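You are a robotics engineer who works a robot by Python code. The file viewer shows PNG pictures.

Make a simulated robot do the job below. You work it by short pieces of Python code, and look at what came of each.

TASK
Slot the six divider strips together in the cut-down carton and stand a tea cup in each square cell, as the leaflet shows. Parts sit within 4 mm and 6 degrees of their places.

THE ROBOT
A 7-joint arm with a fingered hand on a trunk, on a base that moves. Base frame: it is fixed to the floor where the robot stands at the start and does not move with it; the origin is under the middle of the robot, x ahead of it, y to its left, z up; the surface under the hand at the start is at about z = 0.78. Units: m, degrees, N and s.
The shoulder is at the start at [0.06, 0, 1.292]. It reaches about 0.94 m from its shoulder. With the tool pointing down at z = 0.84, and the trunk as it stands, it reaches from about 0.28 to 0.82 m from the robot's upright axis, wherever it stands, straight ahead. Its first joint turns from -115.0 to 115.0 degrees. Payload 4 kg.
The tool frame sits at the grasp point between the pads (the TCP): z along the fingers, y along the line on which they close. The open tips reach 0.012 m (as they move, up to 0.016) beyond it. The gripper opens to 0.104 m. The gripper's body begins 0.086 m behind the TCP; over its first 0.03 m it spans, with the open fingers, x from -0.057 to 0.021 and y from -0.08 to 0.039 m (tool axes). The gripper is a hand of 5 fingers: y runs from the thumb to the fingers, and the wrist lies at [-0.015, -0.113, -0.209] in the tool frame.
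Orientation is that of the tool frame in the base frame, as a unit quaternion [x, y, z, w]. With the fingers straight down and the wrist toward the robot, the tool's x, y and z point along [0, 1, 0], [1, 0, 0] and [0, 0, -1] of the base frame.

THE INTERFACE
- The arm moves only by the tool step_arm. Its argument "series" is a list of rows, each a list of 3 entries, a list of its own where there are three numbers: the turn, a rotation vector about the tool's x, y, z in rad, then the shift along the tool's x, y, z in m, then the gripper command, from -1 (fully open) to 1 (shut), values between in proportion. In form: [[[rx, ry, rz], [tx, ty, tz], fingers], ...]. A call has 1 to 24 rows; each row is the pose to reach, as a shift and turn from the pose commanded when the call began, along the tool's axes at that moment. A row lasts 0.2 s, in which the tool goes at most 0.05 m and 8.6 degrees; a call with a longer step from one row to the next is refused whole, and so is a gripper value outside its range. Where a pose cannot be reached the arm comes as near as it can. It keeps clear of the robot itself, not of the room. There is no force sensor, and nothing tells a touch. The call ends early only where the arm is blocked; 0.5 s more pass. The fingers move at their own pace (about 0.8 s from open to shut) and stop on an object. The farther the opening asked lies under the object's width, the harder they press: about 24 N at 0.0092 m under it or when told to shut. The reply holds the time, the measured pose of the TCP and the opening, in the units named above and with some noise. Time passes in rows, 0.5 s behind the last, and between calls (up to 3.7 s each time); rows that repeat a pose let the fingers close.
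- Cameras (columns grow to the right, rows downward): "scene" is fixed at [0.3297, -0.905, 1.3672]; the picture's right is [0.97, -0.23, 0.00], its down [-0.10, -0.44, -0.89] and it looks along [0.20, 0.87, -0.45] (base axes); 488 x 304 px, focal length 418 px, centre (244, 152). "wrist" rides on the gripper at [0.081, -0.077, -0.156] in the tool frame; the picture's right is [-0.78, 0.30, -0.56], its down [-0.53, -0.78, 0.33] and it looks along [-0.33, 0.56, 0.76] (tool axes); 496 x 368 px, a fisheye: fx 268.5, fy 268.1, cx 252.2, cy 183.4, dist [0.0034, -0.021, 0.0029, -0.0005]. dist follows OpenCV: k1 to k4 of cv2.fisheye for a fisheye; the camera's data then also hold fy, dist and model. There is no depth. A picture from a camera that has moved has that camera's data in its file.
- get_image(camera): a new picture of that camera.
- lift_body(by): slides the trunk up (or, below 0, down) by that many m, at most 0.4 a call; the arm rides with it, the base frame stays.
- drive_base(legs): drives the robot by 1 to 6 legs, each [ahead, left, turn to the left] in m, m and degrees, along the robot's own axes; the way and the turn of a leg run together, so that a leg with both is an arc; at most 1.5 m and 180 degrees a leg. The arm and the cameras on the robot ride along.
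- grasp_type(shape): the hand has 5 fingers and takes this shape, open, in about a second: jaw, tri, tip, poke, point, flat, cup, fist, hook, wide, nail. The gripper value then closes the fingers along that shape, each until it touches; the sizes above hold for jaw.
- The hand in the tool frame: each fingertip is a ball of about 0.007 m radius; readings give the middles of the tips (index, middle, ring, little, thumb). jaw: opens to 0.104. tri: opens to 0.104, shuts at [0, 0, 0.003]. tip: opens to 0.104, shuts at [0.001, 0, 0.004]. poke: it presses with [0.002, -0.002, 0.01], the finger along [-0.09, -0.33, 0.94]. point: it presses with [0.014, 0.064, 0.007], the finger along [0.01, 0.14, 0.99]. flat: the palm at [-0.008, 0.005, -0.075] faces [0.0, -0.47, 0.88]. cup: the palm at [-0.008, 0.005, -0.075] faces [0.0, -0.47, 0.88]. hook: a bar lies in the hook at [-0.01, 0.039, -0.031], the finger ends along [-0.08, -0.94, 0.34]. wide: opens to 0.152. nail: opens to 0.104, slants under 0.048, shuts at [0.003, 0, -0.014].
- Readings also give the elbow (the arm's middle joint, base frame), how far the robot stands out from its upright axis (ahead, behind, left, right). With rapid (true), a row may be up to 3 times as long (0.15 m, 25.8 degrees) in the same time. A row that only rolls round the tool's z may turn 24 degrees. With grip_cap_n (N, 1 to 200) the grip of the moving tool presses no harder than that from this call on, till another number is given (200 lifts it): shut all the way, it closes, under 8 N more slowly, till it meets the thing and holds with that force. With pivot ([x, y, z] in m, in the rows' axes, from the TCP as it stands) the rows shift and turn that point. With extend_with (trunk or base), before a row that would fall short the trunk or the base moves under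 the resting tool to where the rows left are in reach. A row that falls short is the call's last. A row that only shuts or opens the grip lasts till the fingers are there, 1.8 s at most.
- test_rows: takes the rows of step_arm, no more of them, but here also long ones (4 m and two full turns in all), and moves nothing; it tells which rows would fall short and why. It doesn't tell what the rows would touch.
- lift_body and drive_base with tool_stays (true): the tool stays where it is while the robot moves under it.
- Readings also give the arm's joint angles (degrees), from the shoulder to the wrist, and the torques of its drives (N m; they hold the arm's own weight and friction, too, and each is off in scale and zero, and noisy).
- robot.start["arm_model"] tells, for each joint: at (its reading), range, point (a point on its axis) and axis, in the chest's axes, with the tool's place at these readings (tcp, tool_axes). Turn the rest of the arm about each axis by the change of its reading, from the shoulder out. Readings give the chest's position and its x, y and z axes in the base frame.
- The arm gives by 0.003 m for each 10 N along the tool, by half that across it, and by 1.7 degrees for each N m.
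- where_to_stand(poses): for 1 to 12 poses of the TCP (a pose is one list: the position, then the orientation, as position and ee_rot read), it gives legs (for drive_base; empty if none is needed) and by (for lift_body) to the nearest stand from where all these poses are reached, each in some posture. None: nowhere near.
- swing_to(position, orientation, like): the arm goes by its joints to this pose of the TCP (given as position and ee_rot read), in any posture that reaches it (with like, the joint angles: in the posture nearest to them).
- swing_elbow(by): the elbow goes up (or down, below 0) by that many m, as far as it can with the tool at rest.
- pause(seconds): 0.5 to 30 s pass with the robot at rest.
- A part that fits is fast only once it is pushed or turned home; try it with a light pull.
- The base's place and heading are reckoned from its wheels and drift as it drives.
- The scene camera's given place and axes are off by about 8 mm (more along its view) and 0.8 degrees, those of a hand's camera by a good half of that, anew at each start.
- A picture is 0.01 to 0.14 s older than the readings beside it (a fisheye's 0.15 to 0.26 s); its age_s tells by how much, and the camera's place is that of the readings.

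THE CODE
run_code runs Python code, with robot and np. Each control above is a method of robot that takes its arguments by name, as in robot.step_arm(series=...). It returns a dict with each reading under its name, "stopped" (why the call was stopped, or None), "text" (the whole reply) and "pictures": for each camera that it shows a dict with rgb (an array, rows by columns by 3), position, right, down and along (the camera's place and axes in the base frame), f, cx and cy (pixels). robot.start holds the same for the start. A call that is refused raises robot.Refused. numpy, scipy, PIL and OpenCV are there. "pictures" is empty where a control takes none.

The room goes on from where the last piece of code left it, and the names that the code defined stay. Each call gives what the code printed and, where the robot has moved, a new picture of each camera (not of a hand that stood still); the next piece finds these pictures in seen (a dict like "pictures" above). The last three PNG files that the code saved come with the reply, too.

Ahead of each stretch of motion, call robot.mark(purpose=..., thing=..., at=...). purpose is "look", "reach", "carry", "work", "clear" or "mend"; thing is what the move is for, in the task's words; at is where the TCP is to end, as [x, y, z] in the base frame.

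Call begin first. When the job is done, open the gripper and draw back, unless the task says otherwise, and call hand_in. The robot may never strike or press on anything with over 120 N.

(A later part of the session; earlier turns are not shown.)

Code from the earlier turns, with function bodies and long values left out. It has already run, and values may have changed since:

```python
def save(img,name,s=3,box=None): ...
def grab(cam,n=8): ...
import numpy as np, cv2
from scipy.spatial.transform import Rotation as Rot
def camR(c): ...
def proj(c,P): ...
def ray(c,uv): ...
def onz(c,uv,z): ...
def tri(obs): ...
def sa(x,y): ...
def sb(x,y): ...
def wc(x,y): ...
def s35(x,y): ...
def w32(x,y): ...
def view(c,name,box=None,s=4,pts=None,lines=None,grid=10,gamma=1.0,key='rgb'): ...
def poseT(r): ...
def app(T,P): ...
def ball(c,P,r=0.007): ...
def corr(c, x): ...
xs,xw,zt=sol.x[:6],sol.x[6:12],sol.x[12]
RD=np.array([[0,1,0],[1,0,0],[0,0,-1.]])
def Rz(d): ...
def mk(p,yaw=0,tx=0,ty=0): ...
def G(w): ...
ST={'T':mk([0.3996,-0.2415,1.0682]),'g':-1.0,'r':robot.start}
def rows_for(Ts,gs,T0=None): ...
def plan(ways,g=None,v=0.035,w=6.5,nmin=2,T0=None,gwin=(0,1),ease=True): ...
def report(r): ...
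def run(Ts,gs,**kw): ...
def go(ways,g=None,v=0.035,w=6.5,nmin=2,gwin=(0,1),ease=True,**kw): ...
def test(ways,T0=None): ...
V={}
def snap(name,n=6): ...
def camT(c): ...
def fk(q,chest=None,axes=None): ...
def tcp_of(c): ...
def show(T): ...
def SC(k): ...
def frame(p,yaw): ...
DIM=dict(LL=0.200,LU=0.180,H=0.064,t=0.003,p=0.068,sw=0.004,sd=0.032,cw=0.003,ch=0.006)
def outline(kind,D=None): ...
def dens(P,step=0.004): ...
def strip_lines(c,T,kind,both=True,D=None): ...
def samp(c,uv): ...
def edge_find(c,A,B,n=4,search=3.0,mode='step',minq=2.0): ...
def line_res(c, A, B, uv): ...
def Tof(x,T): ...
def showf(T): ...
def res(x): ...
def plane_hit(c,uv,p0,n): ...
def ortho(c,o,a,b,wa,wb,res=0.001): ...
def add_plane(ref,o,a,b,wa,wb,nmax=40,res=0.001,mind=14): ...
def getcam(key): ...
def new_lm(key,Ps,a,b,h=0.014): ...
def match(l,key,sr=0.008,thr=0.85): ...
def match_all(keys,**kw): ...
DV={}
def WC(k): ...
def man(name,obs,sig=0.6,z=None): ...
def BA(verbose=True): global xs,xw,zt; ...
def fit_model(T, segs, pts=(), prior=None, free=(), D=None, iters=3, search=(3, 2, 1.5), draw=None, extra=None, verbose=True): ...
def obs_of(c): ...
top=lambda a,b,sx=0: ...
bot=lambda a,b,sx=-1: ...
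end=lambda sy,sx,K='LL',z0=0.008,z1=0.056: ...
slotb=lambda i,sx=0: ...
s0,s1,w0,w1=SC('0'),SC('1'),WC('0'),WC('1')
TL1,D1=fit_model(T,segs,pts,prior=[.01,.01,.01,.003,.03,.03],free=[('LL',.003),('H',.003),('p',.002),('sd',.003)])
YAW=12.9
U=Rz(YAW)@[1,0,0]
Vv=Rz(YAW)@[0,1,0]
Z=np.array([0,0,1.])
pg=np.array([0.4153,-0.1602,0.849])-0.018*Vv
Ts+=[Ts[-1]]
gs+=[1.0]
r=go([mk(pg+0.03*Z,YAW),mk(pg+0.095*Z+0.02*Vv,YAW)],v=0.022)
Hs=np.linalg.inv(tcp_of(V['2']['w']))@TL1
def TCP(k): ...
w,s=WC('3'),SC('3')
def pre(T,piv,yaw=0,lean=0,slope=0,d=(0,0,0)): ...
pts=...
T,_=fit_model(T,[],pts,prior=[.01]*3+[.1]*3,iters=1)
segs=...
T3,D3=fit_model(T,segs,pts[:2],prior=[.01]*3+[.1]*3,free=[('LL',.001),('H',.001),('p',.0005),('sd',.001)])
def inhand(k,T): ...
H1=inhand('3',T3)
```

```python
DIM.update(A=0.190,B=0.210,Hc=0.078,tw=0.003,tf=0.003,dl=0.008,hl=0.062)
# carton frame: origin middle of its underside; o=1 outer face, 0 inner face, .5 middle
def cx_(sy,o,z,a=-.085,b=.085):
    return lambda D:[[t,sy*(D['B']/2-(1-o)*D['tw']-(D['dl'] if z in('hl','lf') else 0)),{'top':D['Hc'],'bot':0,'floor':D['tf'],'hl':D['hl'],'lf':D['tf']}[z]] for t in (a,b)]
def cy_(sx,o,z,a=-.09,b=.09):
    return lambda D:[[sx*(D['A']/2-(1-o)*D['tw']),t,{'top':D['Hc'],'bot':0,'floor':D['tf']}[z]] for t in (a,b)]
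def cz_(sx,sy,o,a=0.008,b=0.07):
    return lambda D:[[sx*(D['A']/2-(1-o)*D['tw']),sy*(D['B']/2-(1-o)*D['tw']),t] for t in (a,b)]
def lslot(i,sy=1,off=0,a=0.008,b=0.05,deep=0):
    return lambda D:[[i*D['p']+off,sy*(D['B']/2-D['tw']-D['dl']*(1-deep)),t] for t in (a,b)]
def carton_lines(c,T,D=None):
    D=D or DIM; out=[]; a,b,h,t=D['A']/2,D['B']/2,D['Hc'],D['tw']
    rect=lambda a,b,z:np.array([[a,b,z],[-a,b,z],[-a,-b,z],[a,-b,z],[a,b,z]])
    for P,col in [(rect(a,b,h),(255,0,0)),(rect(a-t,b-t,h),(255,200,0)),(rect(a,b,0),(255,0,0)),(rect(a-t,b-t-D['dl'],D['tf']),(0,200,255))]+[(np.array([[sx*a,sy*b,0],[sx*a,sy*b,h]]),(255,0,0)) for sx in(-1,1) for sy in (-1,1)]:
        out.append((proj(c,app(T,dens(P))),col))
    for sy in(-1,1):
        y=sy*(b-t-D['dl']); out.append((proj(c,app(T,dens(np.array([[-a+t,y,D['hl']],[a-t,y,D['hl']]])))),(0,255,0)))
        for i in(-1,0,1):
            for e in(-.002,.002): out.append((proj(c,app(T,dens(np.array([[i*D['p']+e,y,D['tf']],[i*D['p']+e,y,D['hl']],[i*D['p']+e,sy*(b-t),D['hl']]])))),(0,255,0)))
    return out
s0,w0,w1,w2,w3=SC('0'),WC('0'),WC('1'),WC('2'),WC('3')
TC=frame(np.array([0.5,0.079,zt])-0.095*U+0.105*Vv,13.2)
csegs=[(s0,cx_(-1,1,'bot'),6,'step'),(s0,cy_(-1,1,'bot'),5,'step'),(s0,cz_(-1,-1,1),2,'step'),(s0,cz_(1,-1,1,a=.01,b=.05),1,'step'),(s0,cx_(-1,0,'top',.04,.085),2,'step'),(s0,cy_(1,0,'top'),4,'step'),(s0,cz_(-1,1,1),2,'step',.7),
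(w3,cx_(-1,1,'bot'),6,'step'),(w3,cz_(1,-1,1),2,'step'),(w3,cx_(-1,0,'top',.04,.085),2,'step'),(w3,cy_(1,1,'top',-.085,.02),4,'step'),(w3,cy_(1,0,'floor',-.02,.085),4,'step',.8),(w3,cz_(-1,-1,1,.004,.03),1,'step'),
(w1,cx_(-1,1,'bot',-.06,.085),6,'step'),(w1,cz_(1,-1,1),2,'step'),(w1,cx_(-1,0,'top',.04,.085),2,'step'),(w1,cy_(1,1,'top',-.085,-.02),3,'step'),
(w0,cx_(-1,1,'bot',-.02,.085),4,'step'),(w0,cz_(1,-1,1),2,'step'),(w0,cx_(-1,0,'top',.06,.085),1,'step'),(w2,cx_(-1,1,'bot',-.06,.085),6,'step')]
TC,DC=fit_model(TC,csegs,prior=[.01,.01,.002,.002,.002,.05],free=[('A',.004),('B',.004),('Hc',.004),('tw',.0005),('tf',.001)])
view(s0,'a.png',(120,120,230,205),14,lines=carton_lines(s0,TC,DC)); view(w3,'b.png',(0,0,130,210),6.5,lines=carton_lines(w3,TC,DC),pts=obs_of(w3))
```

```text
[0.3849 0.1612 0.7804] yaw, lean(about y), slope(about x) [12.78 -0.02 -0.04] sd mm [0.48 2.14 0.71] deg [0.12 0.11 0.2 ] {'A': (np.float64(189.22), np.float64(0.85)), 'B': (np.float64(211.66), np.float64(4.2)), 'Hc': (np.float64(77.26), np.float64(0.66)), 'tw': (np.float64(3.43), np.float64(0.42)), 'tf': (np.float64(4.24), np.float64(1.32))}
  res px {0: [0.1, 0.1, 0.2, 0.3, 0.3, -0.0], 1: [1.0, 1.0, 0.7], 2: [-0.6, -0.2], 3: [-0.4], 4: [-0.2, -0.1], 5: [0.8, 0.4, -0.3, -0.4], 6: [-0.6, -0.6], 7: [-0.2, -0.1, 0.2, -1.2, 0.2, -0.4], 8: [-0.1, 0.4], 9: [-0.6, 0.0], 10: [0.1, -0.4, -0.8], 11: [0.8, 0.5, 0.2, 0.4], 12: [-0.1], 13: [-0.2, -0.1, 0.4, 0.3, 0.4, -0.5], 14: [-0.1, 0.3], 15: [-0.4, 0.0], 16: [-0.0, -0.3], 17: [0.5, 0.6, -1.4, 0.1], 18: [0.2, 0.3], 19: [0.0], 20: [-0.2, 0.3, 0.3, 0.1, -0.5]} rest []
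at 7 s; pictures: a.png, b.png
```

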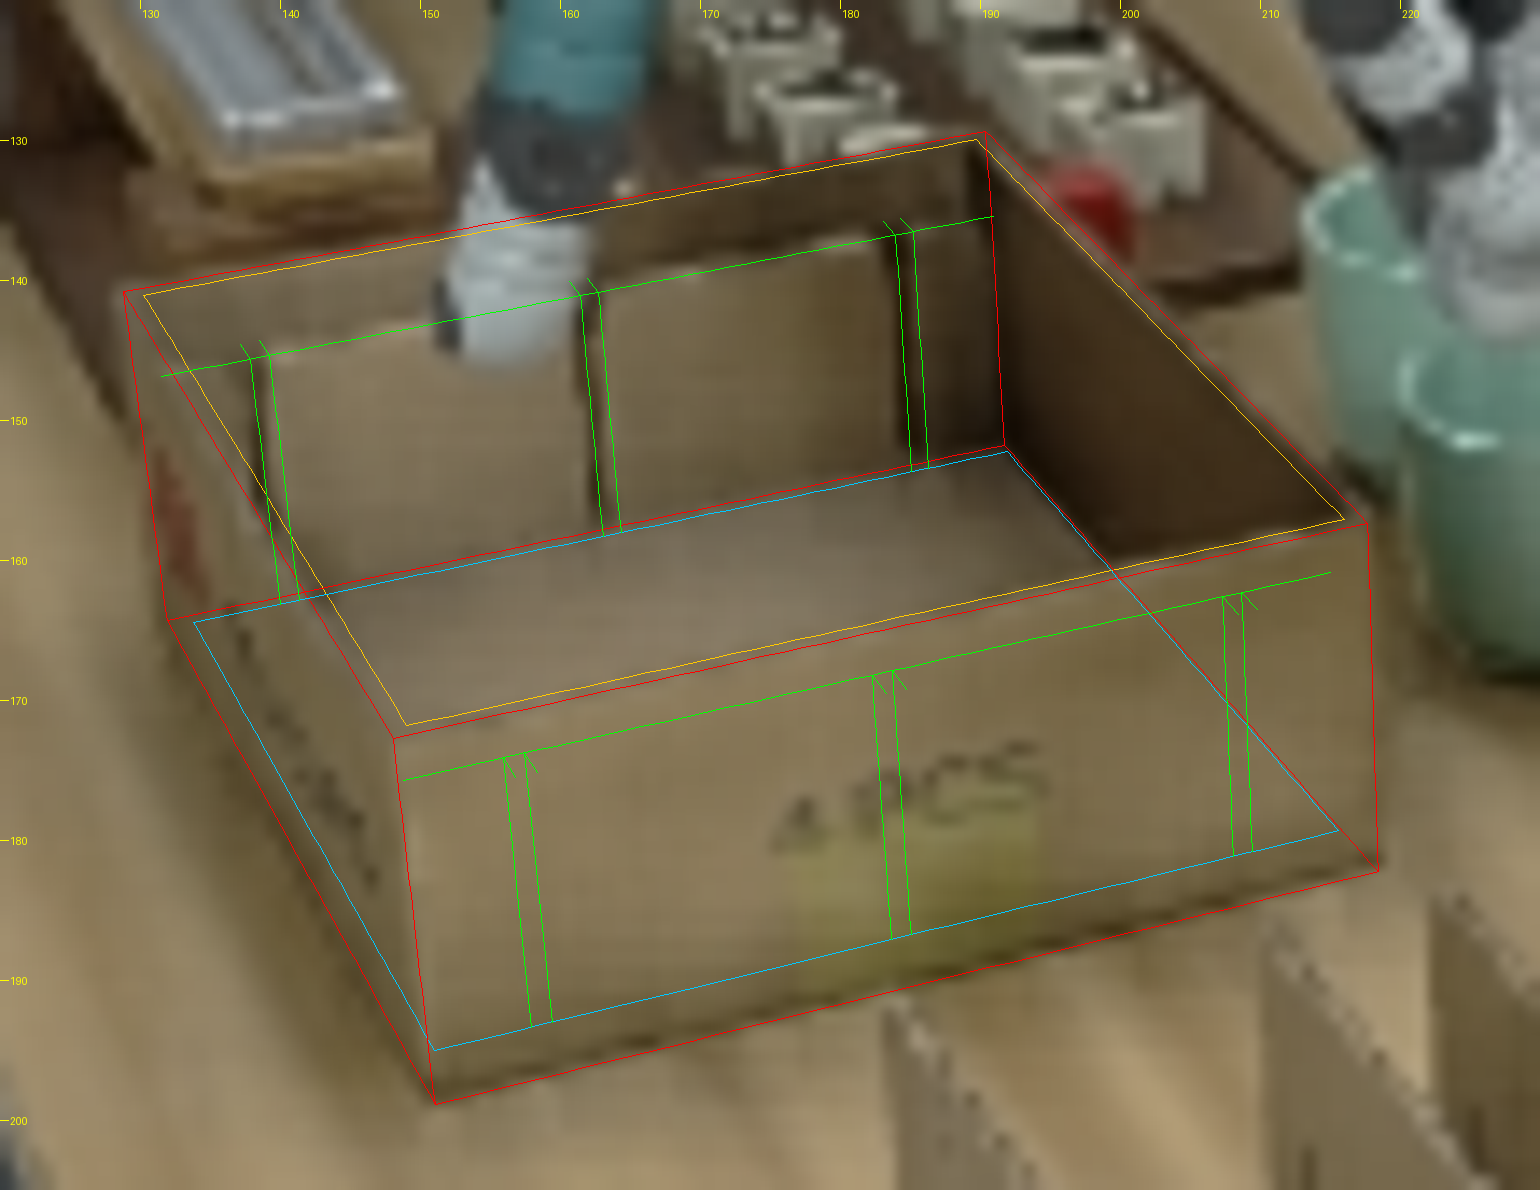

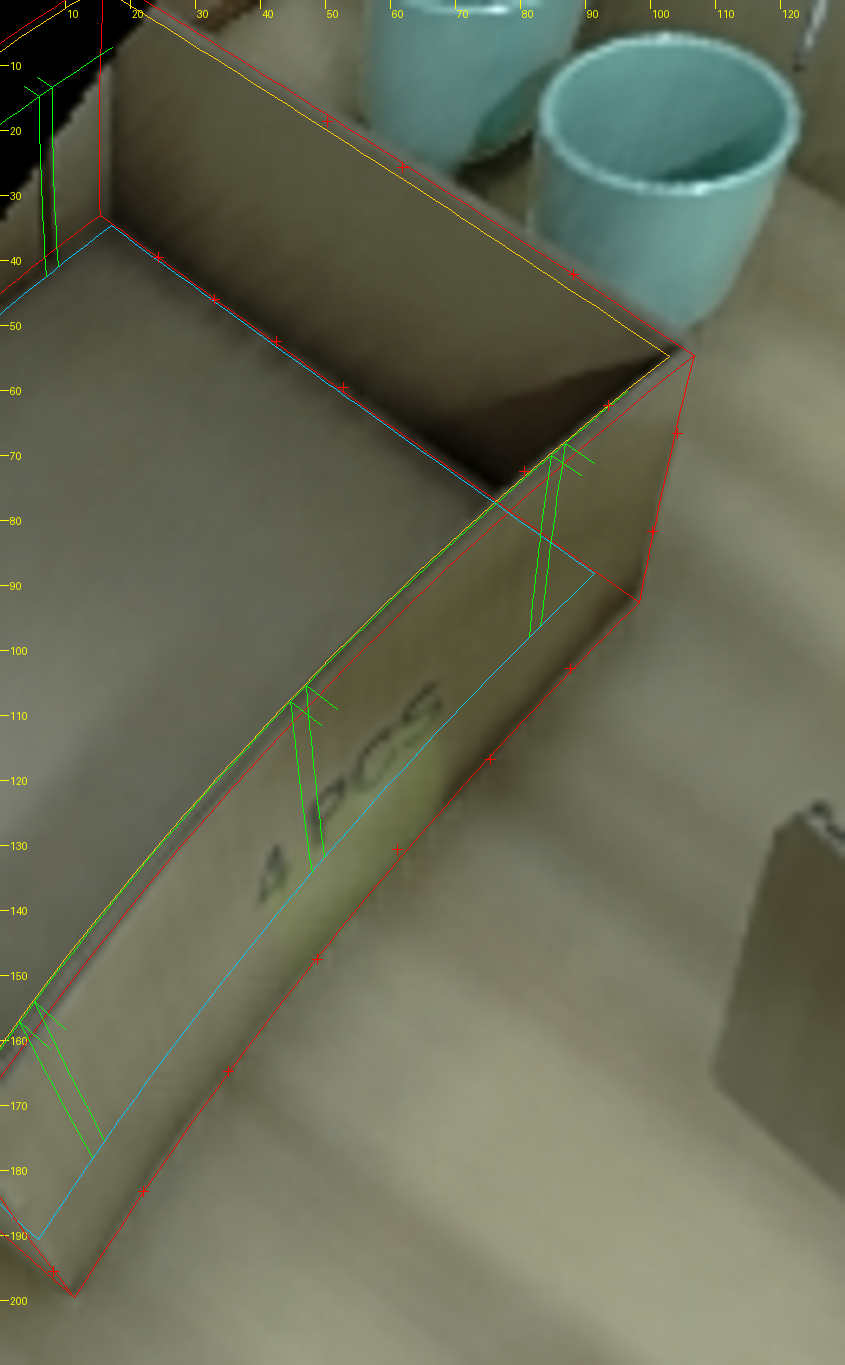

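```python
def tr(T,d):
    T=T.copy(); T[:3,3]+=np.array(d); return T
def tgt(xc,yc,zc,yaw=0):
    return TC@frame([xc,yc,zc],yaw)
TC=frame(TC[:3,3],12.8)
Tt=tgt(0,0,0.0775+0.014+0.065)@np.linalg.inv(H1); print(show(Tt))
test([Tt,tr(Tt,[0,0,-0.09])])
robot.mark(purpose='carry',thing='first slots-up divider strip',at=[float(a) for a in Tt[:3,3]-[0,0,0.088]])
Tm=tr(Tt,-0.13*Vv+0.016*Z+0.002*U)
r=go([Tm,Tt],v=0.035); print(r['fingertips'])
w,s=snap('4'); print(show(tcp_of(w)),'|',show(ST['T']))
w,s=WC('4'),SC('4'); T4=TCP('4')@H1
view(w,'a.png',(60,60,360,330),5.5,lines=strip_lines(w,T4,'L')+carton_lines(w,TC,DC)); view(w,'b.png',(60,60,360,330),5.5); view(s,'c.png',(120,90,230,205),12,lines=strip_lines(s,T4,'L'))
```

```text
[0.3899 0.1446 0.9301] yaw,pitch,roll [21.96 -3.62  1.95]
every row is in reach
fingertips at the last pose, as now bent (base frame): [[0.393, 0.152, 0.836], [0.398, 0.136, 0.836], [0.403, 0.121, 0.839], [0.407, 0.105, 0.85], [0.383, 0.142, 0.836]]
t 10.6 pos [0.39, 0.1455, 0.9286] err(base mm) [ 0.1  0.9 -1.5] rot err(tool deg) [-0.06 -0.03  0.32] gap 0.0 stopped None
   q [54.0, 108.9, 59.7, 132.3, 16.5, -65.8, -104.1] tau [-0.46, -11.52, 6.39, 5.11, -0.37, 0.32, 0.01] elbow [0.2557, -0.2661, 1.175] chest z 1.2911
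[[0.006, 0.0071, 0.0035], [-0.013, 0.0034, 0.0042], [-0.0269, 0.0024, -0.0008], [-0.0428, 0.0028, -0.0124], [0.0002, -0.0078, 0.0032]]
[0.3909 0.1459 0.9306] yaw,pitch,roll [21.84 -3.86  1.85] | [0.3899 0.1446 0.9301] yaw,pitch,roll [21.96 -3.62  1.95]
at 11 s; pictures: scene, wrist, a.png, b.png, c.png
```

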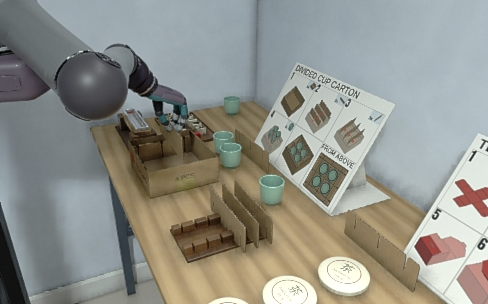

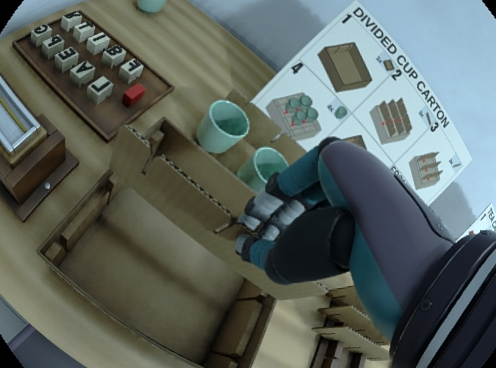

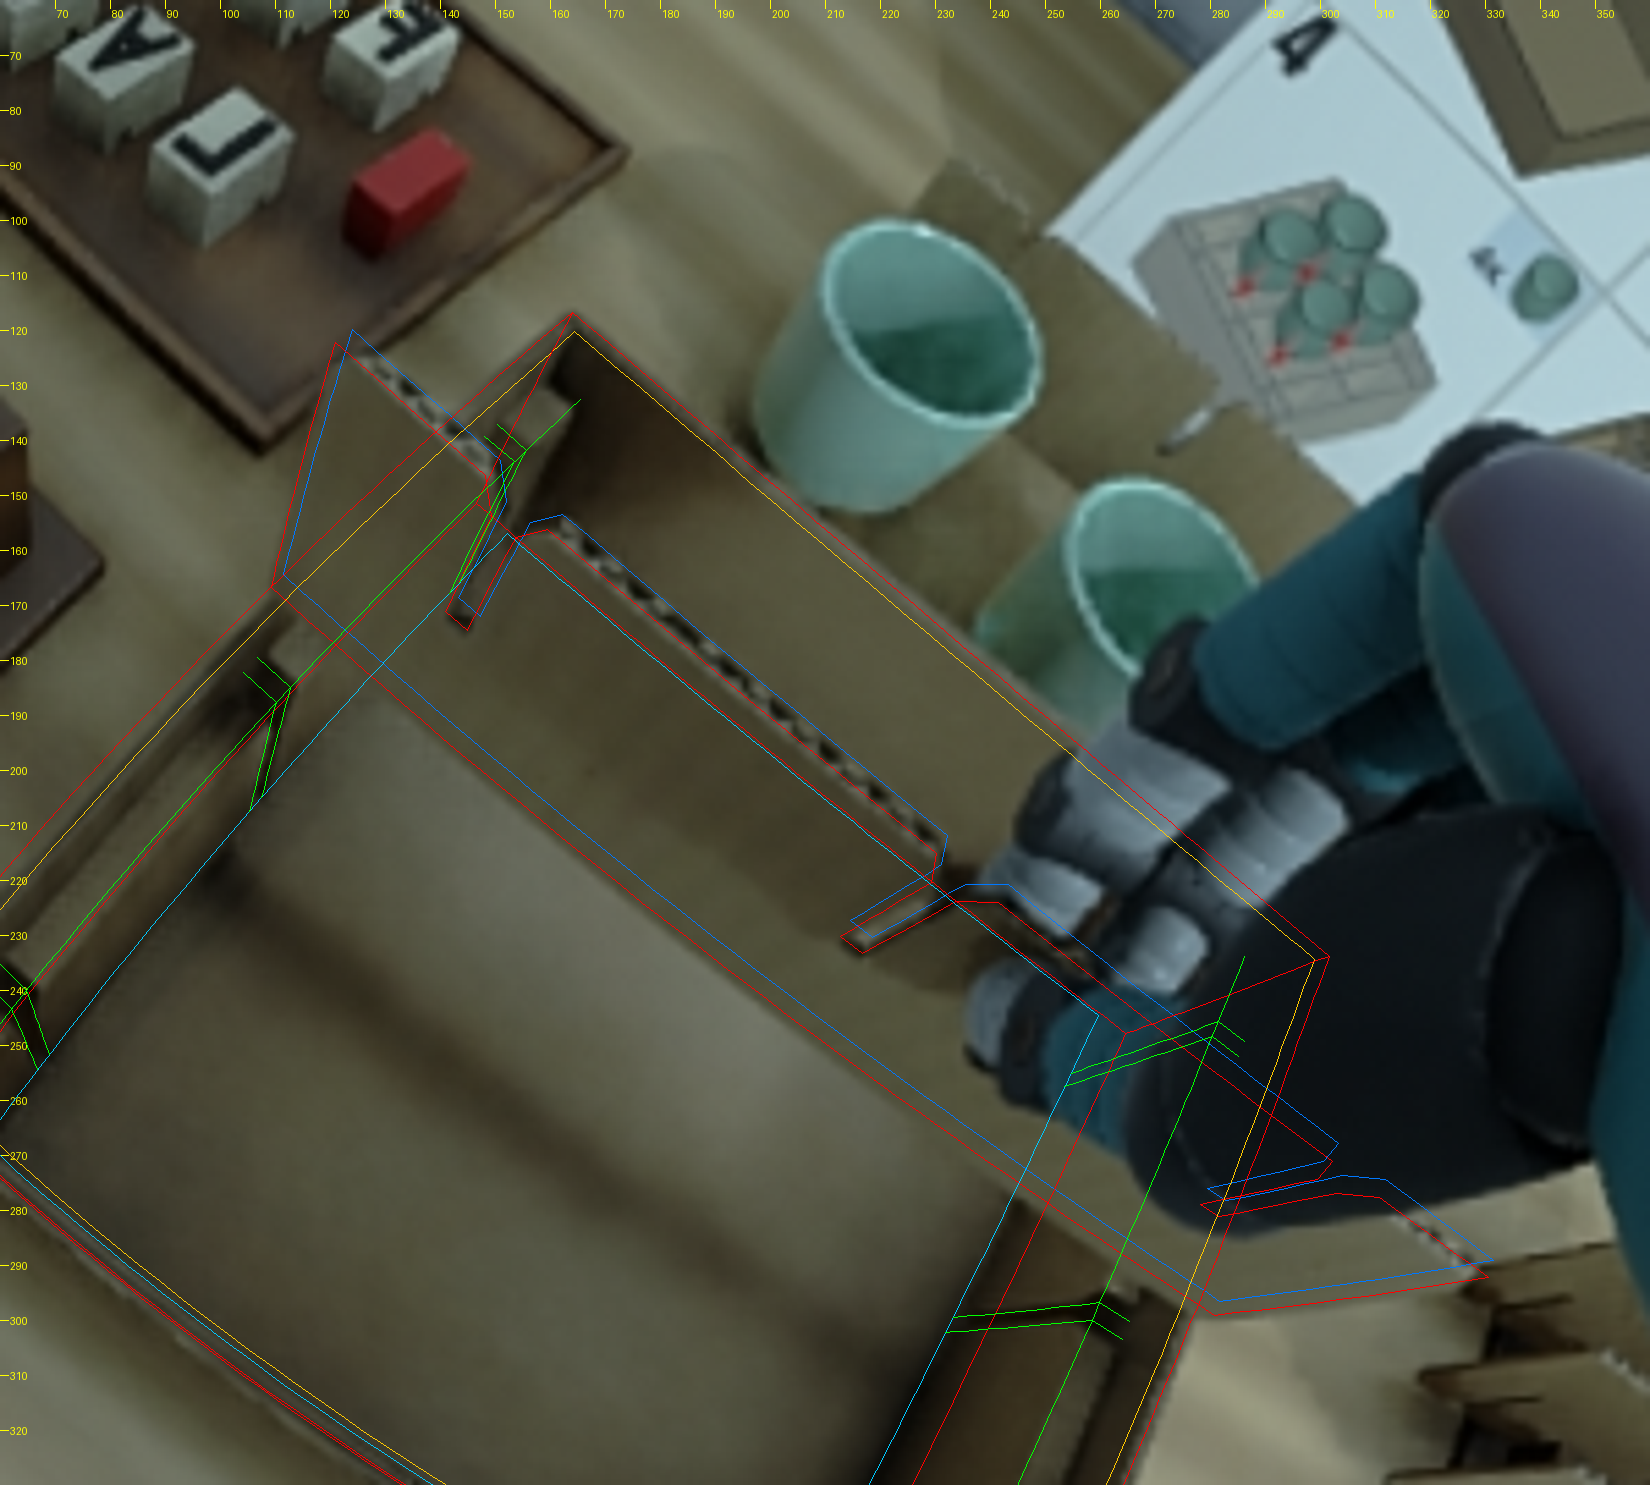

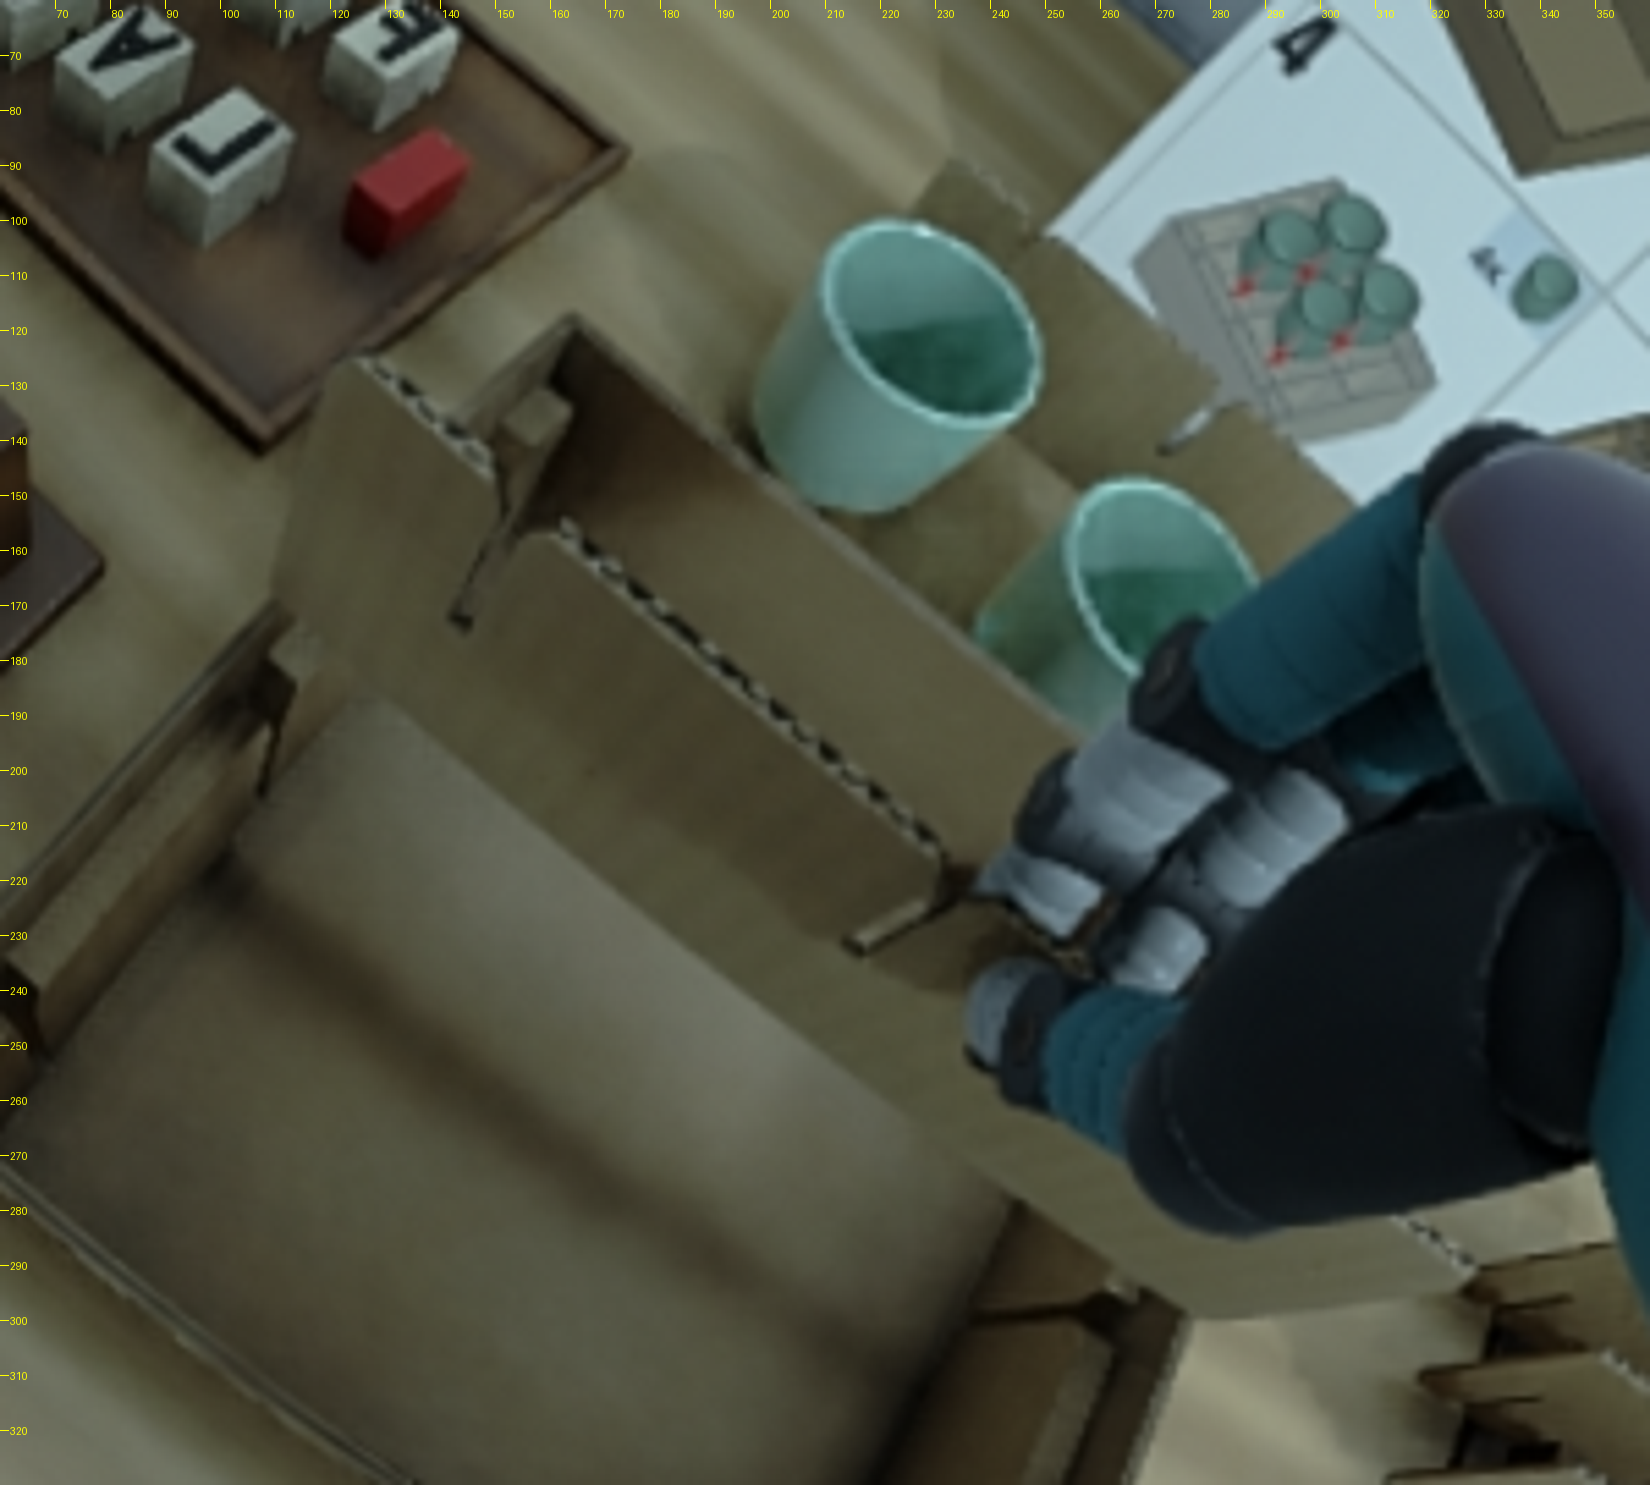

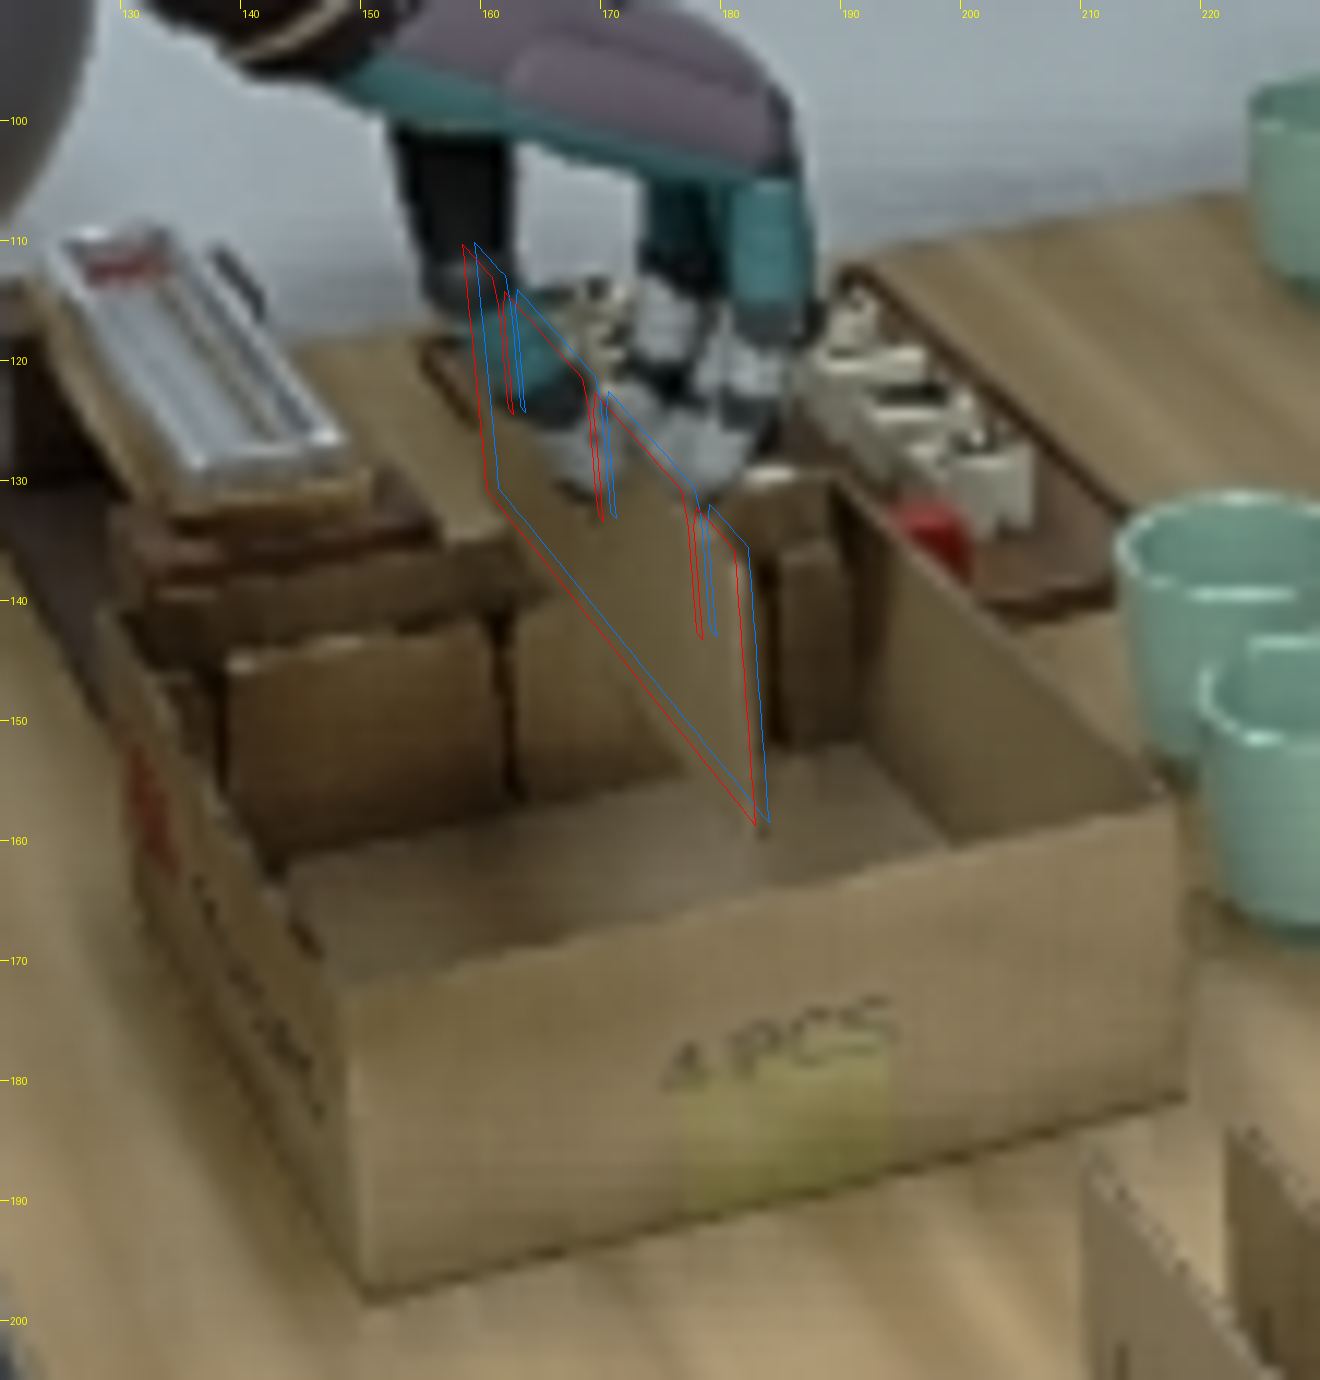

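```python
match_all(['w4'],sr=0.008); BA()
def local_contrast(c,gain=2.2):
    im=c['f32']; m=cv2.GaussianBlur(im,(0,0),12); return np.clip((im-m)*gain+0.5*m+70,0,255).astype(np.uint8)
s0,w0,w1,w2,w3,w4,s4=SC('0'),WC('0'),WC('1'),WC('2'),WC('3'),WC('4'),SC('4')
view(local_contrast(w4),'a.png',(30,100,190,290),8); view(local_contrast(w4),'b.png',(180,250,300,368),11)
```

```text
w4 39; 
scene [ 0.16  0.73  0.17 -2.1  -1.2   0.55] sd [0.11 0.16 0.16 2.61 1.96 2.32]
wrist [ 0.12  0.02 -0.05 -0.64 -0.53 -0.35] sd [0.15 0.11 0.11 0.48 0.69 0.99]
table 0.782656075230206 0.001375634476382938 med|r| 0.07825853584615554 n>3 1 765
  0 [-0.01  0.01 -0.01  0.21 -0.1   0.29]
  1 [ 0.04 -0.01 -0.01 -0.58 -0.64 -0.05]
  2 [ 0.01 -0.01 -0.02  0.19 -0.13  0.18]
  3 [-0.05  0.07  0.04  0.28  0.79 -0.41]
  4 [ 0.01 -0.05  0.   -0.13  0.01  0.04]
at 11 s; pictures: a.png, b.png
```

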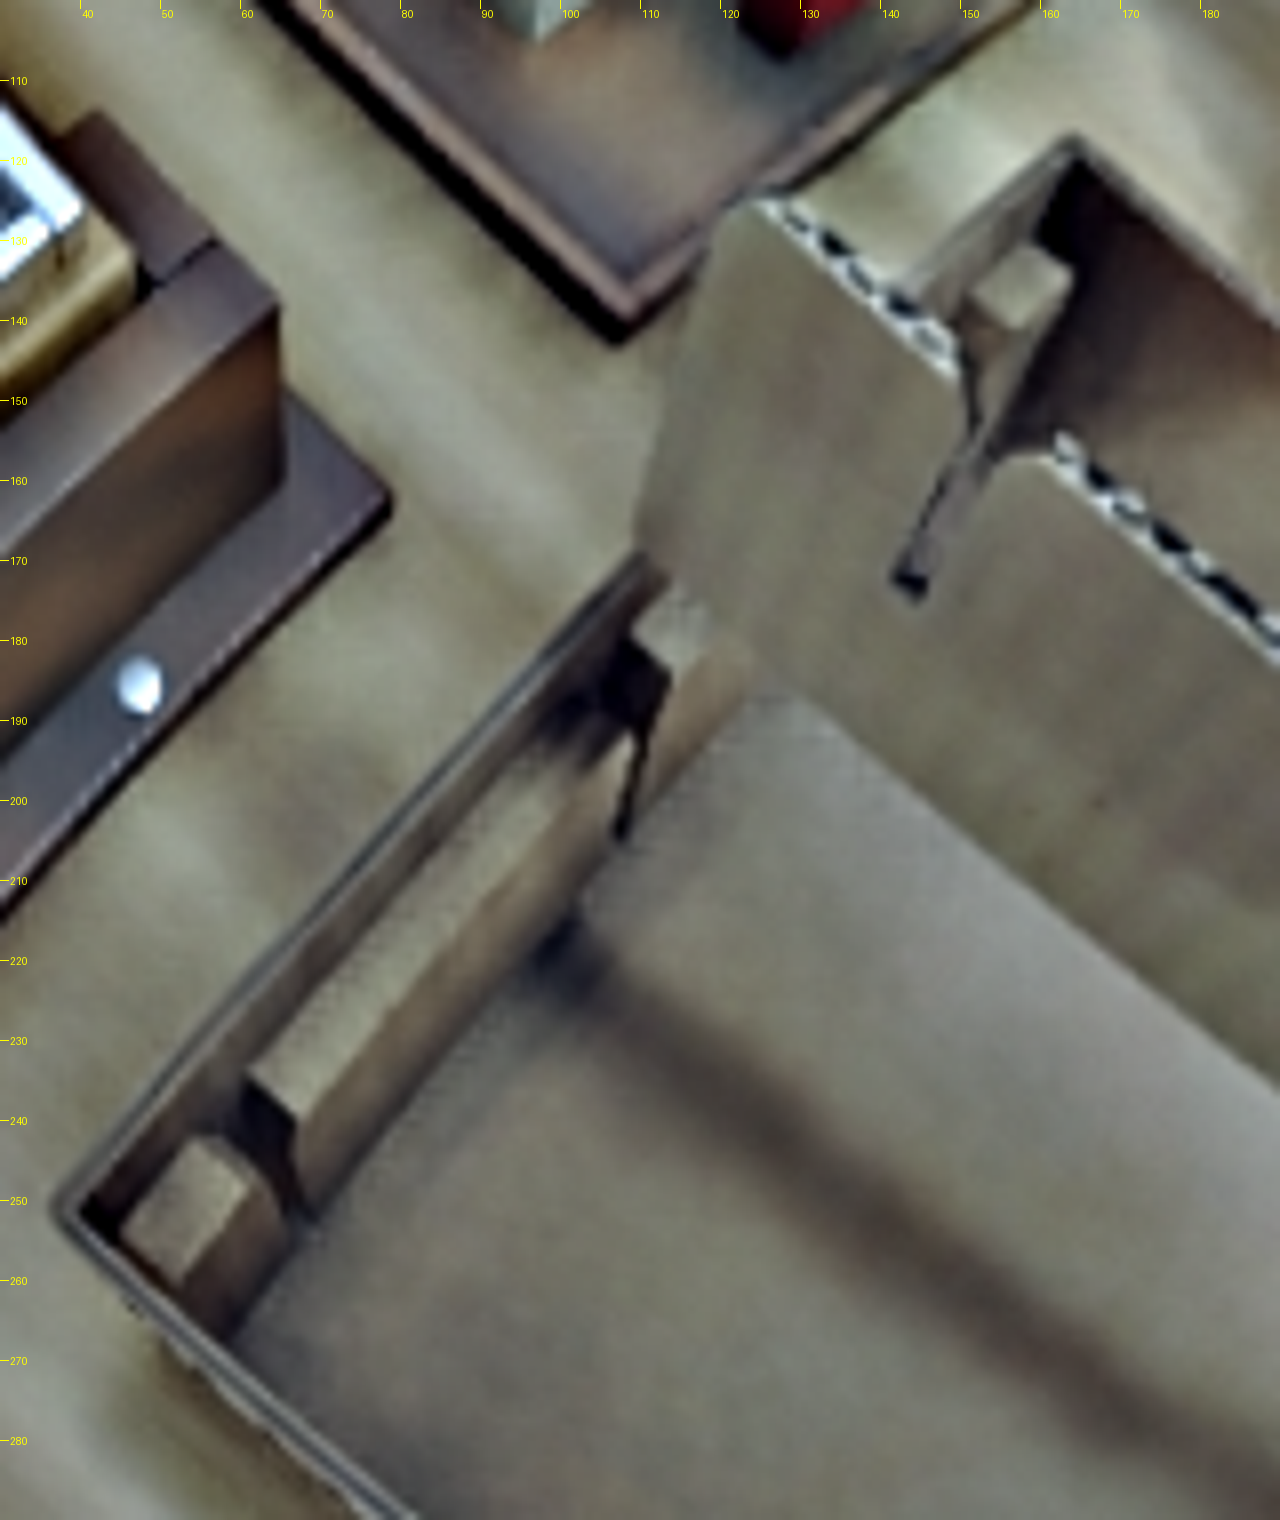

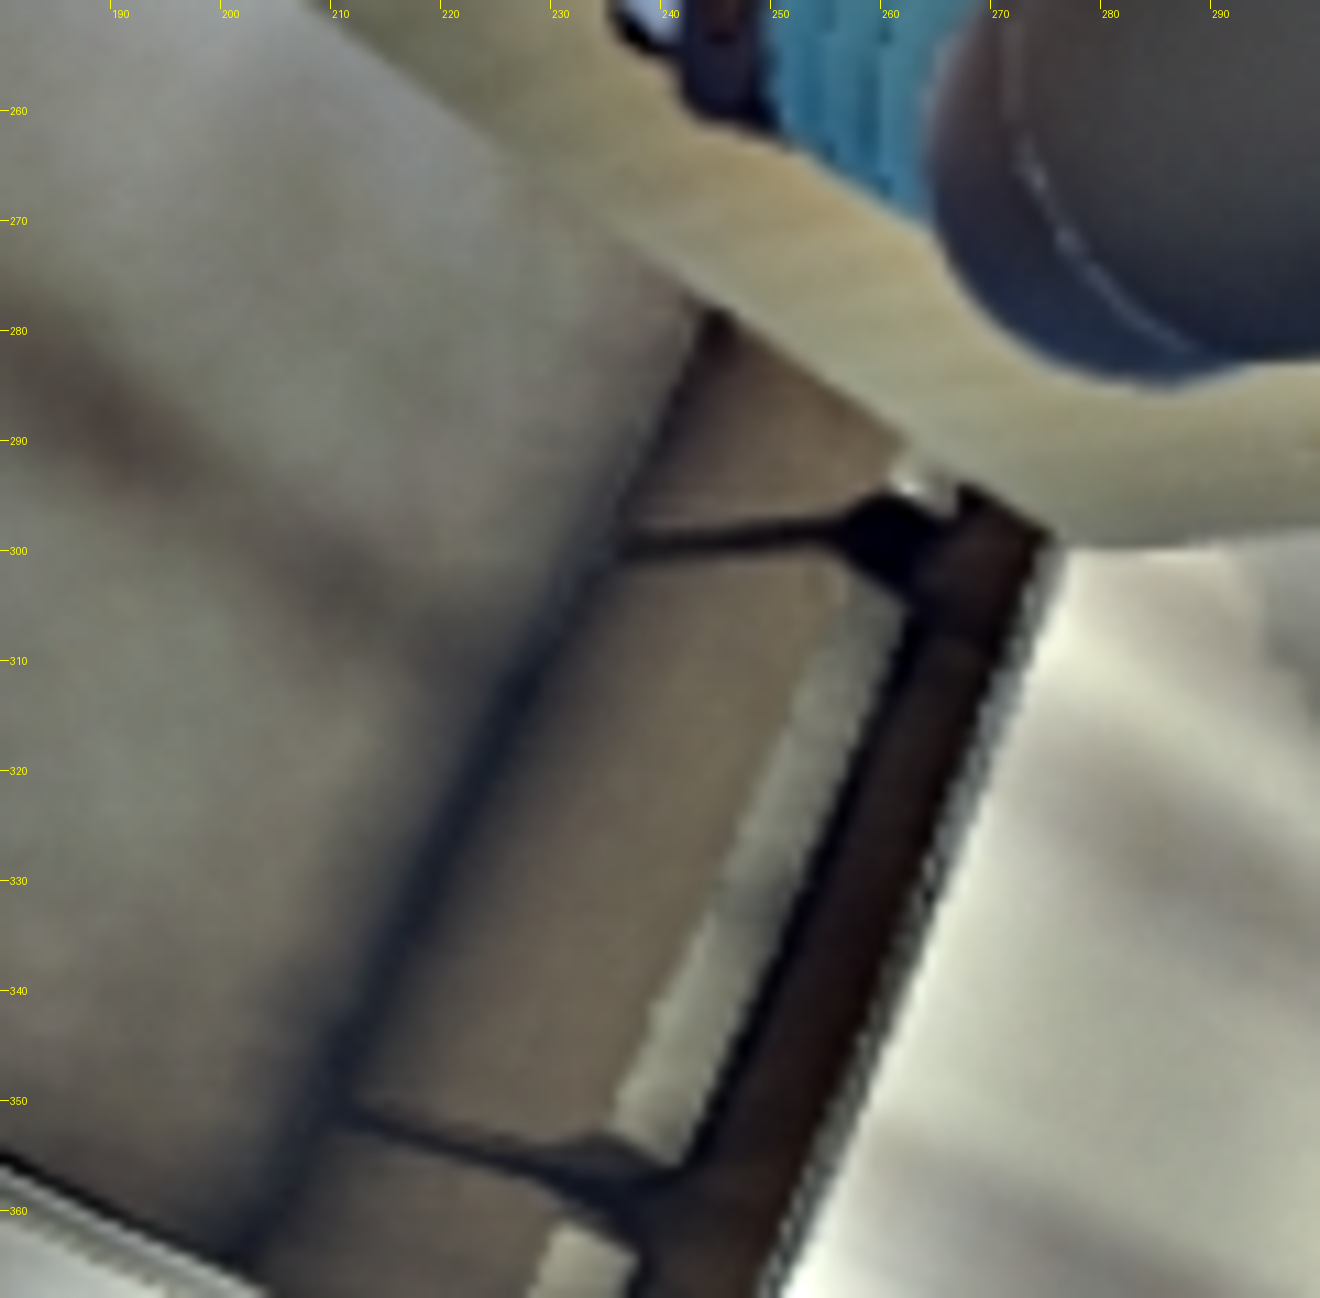

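```python
def csegs_base():
    s0,w0,w1,w2,w3,w4,s4=SC('0'),WC('0'),WC('1'),WC('2'),WC('3'),WC('4'),SC('4')
    return [(s0,cx_(-1,1,'bot'),4,'step',.8),(s0,cz_(-1,-1,1),2,'step'),(s0,cz_(1,-1,1,a=.01,b=.05),1,'step'),(s0,cx_(-1,0,'top',.04,.085),2,'step'),(s4,cy_(1,1,'top',-.08,.0),3,'step'),(s4,cx_(-1,0,'top',-.06,.02),3,'step'),
(s0,lslot(0,a=.01,b=.045),1,'dark',.5),(s0,lslot(-1,a=.02,b=.045),1,'dark',.5),(s4,lslot(1,a=.01,b=.045),1,'dark',.5),
(w3,cx_(-1,1,'bot'),4,'step',.8),(w3,cz_(1,-1,1),2,'step'),(w3,cx_(-1,0,'top',.04,.085),2,'step'),(w3,cy_(1,1,'top',-.085,.02),4,'step'),(w3,cy_(1,0,'floor',-.02,.085),4,'step',.8),(w3,cz_(-1,-1,1,.004,.03),1,'step'),(w3,lslot(1,a=.008,b=.03),1,'dark'),
(w1,cz_(1,-1,1),2,'step'),(w1,cx_(-1,0,'top',.04,.085),2,'step'),(w1,cy_(1,1,'top',-.085,-.02),3,'step'),(w0,cz_(1,-1,1),2,'step'),(w0,cx_(-1,0,'top',.06,.085),1,'step'),
(w4,lslot(0,1,a=.008,b=.04),2,'dark'),(w4,lslot(0,-1,a=.012,b=.045),3,'dark'),(w4,lslot(-1,-1,a=.012,b=.04),2,'dark'),(w4,lslot(-1,1,a=.008,b=.03),1,'dark',.6),
(w4,cx_(1,1,'top',-.085,-.005),4,'step'),(w4,cx_(-1,1,'top',-.065,-.005),4,'step'),(w4,cy_(1,1,'top',.015,.06),3,'step'),(w4,cy_(1,0,'top',.07,.095),1,'step'),(w4,cy_(-1,1,'top',-.06,.06),5,'step'),
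(w4,cx_(-1,0,'hl',-.06,-.01),3,'step'),(w4,cx_(1,0,'hl',-.06,-.02),3,'step'),(w4,cx_(1,0,'lf',-.06,-.025),2,'step',.7),(s0,cx_(1,0,'hl',.01,.055),2,'step',.7)]
fin=lambda sx,sy,o:(lambda D:[sx*(D['A']/2-(1-o)*D['tw']),sy*(D['B']/2-(1-o)*D['tw']),D['Hc']])
TC,DC=fit_model(TC,csegs_base(),[(w4,fin(-1,1,.5),np.array((38,251)),.5),(w4,fin(1,1,.5),np.array((164,118)),.5)],prior=[.01,.01,.002,.002,.002,.05],free=[('A',.004),('B',.004),('Hc',.004),('tw',.0005),('tf',.001),('dl',.002),('hl',.004),('p',.001)],search=(2,1.5,1.2))
view(local_contrast(w4),'a.png',(30,100,300,368),5.5,lines=carton_lines(w4,TC,DC),pts=obs_of(w4))
def held_segs(w,s):
    return [(w,top(.063,.012),4,'tex'),(w,top(.095,.078),1,'tex'),(w,end(1,-1),3,'step'),(w,bot(.08,-.095),10,'step'),(w,end(-1,-1,z1=.058,z0=.015),3,'step'),(w,top(-.08,-.094,0),1,'tex'),(s,bot(-.095,-0.05),2,'step')]
T4,D4=fit_model(TCP('4')@H1,held_segs(w4,s4)+[(s4,end(-1,0,z1=.04),2,'bright')],[(w4,slotb(1),np.array((143.6,172.6)),.5),(w4,slotb(0),np.array((215.2,231.5)),.5),(s4,lambda D:[0,-D['LL']/2+.002,-D['H']+.001],np.array((183.4,159.6)),.5)],prior=[.001,.003,.003,.03,.03,.03],free=[('LL',.001),('H',.001),('p',.0005),('sd',.001)])
H=inhand('4',T4); print('rel carton',showf(np.linalg.inv(TC)@T4))
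```

```text
[0.3849 0.1608 0.7814] yaw, lean(about y), slope(about x) [13.36 -0.    0.22] sd mm [0.21 0.21 0.92] deg [0.21 0.11 0.11] {'A': (np.float64(190.86), np.float64(0.51)), 'B': (np.float64(210.75), np.float64(0.42)), 'Hc': (np.float64(76.85), np.float64(0.94)), 'tw': (np.float64(3.06), np.float64(0.34)), 'tf': (np.float64(3.84), np.float64(1.12)), 'dl': (np.float64(8.36), np.float64(0.43)), 'hl': (np.float64(59.85), np.float64(1.23)), 'p': (np.float64(71.52), np.float64(0.35))}
  res px {0: [0.1, 0.2, 0.4, 0.4], 1: [-0.3, -0.0], 2: [-0.5], 3: [-0.1, -0.0], 4: [-0.1, -0.2, 0.9], 5: [0.2, 0.4, 0.2], 6: [0.1], 7: [0.2], 8: [-0.4], 9: [-0.4, 0.2, -1.0, 0.4], 10: [0.0, 0.4], 11: [-0.5, 0.2], 12: [-0.4, -0.7, -0.8], 13: [0.4, 0.2, 0.1, 0.4], 14: [0.0], 15: [-0.0], 16: [0.1, -0.9], 17: [-0.5, 0.1], 18: [-0.5, -0.5], 19: [0.2, 0.3], 20: [0.0], 21: [-0.1, -0.1], 22: [-0.3, -0.3, -0.3], 23: [-0.0, 0.1], 24: [-0.7], 25: [-0.2, 0.5, 0.9, 0.8], 26: [0.9, 0.6, 0.1], 27: [0.7, 0.5, 0.3], 28: [0.1], 29: [-0.5, 0.4, -0.6], 30: [-0.0, -0.1, -0.2], 31: [0.0, -0.0, -0.0], 32: [-0.3, -0.3], 33: [-0.9, -0.9]} rest [-0.7  4.9  1.3  0.5]
[0.3858 0.1621 0.9368] yaw, lean(about y), slope(about x) [12.45  0.53  0.63] sd mm [0.51 0.46 0.78] deg [0.41 0.49 0.21] {'LL': (np.float64(202.49), np.float64(0.74)), 'H': (np.float64(65.74), np.float64(1.02)), 'p': (np.float64(70.68), np.float64(0.38)), 'sd': (np.float64(33.0), np.float64(0.67))}
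  res px {0: [0.1, -0.4, -0.0, 0.3], 1: [-0.0], 2: [-0.0, 1.3, -0.3], 3: [0.0, 0.0, -0.1, -0.1, -0.1, -0.1, 0.0, 0.1, 0.0, 0.1], 4: [0.0, 0.0, 0.0], 5: [-0.3], 6: [-0.6, -0.2], 7: [0.2, 0.2]} rest [ 0.5 -0.7 -0.5  0.1 -2.  -1.1]
in hand (level hand axes): [0.0017 0.017  0.0057] yaw, lean(about y), slope(about x) [-9.58  4.01 -1.88]
rel carton [0.0012 0.0016 0.1554] yaw, lean(about y), slope(about x) [-0.91  0.53  0.41]
at 11 s; pictures: a.png
```

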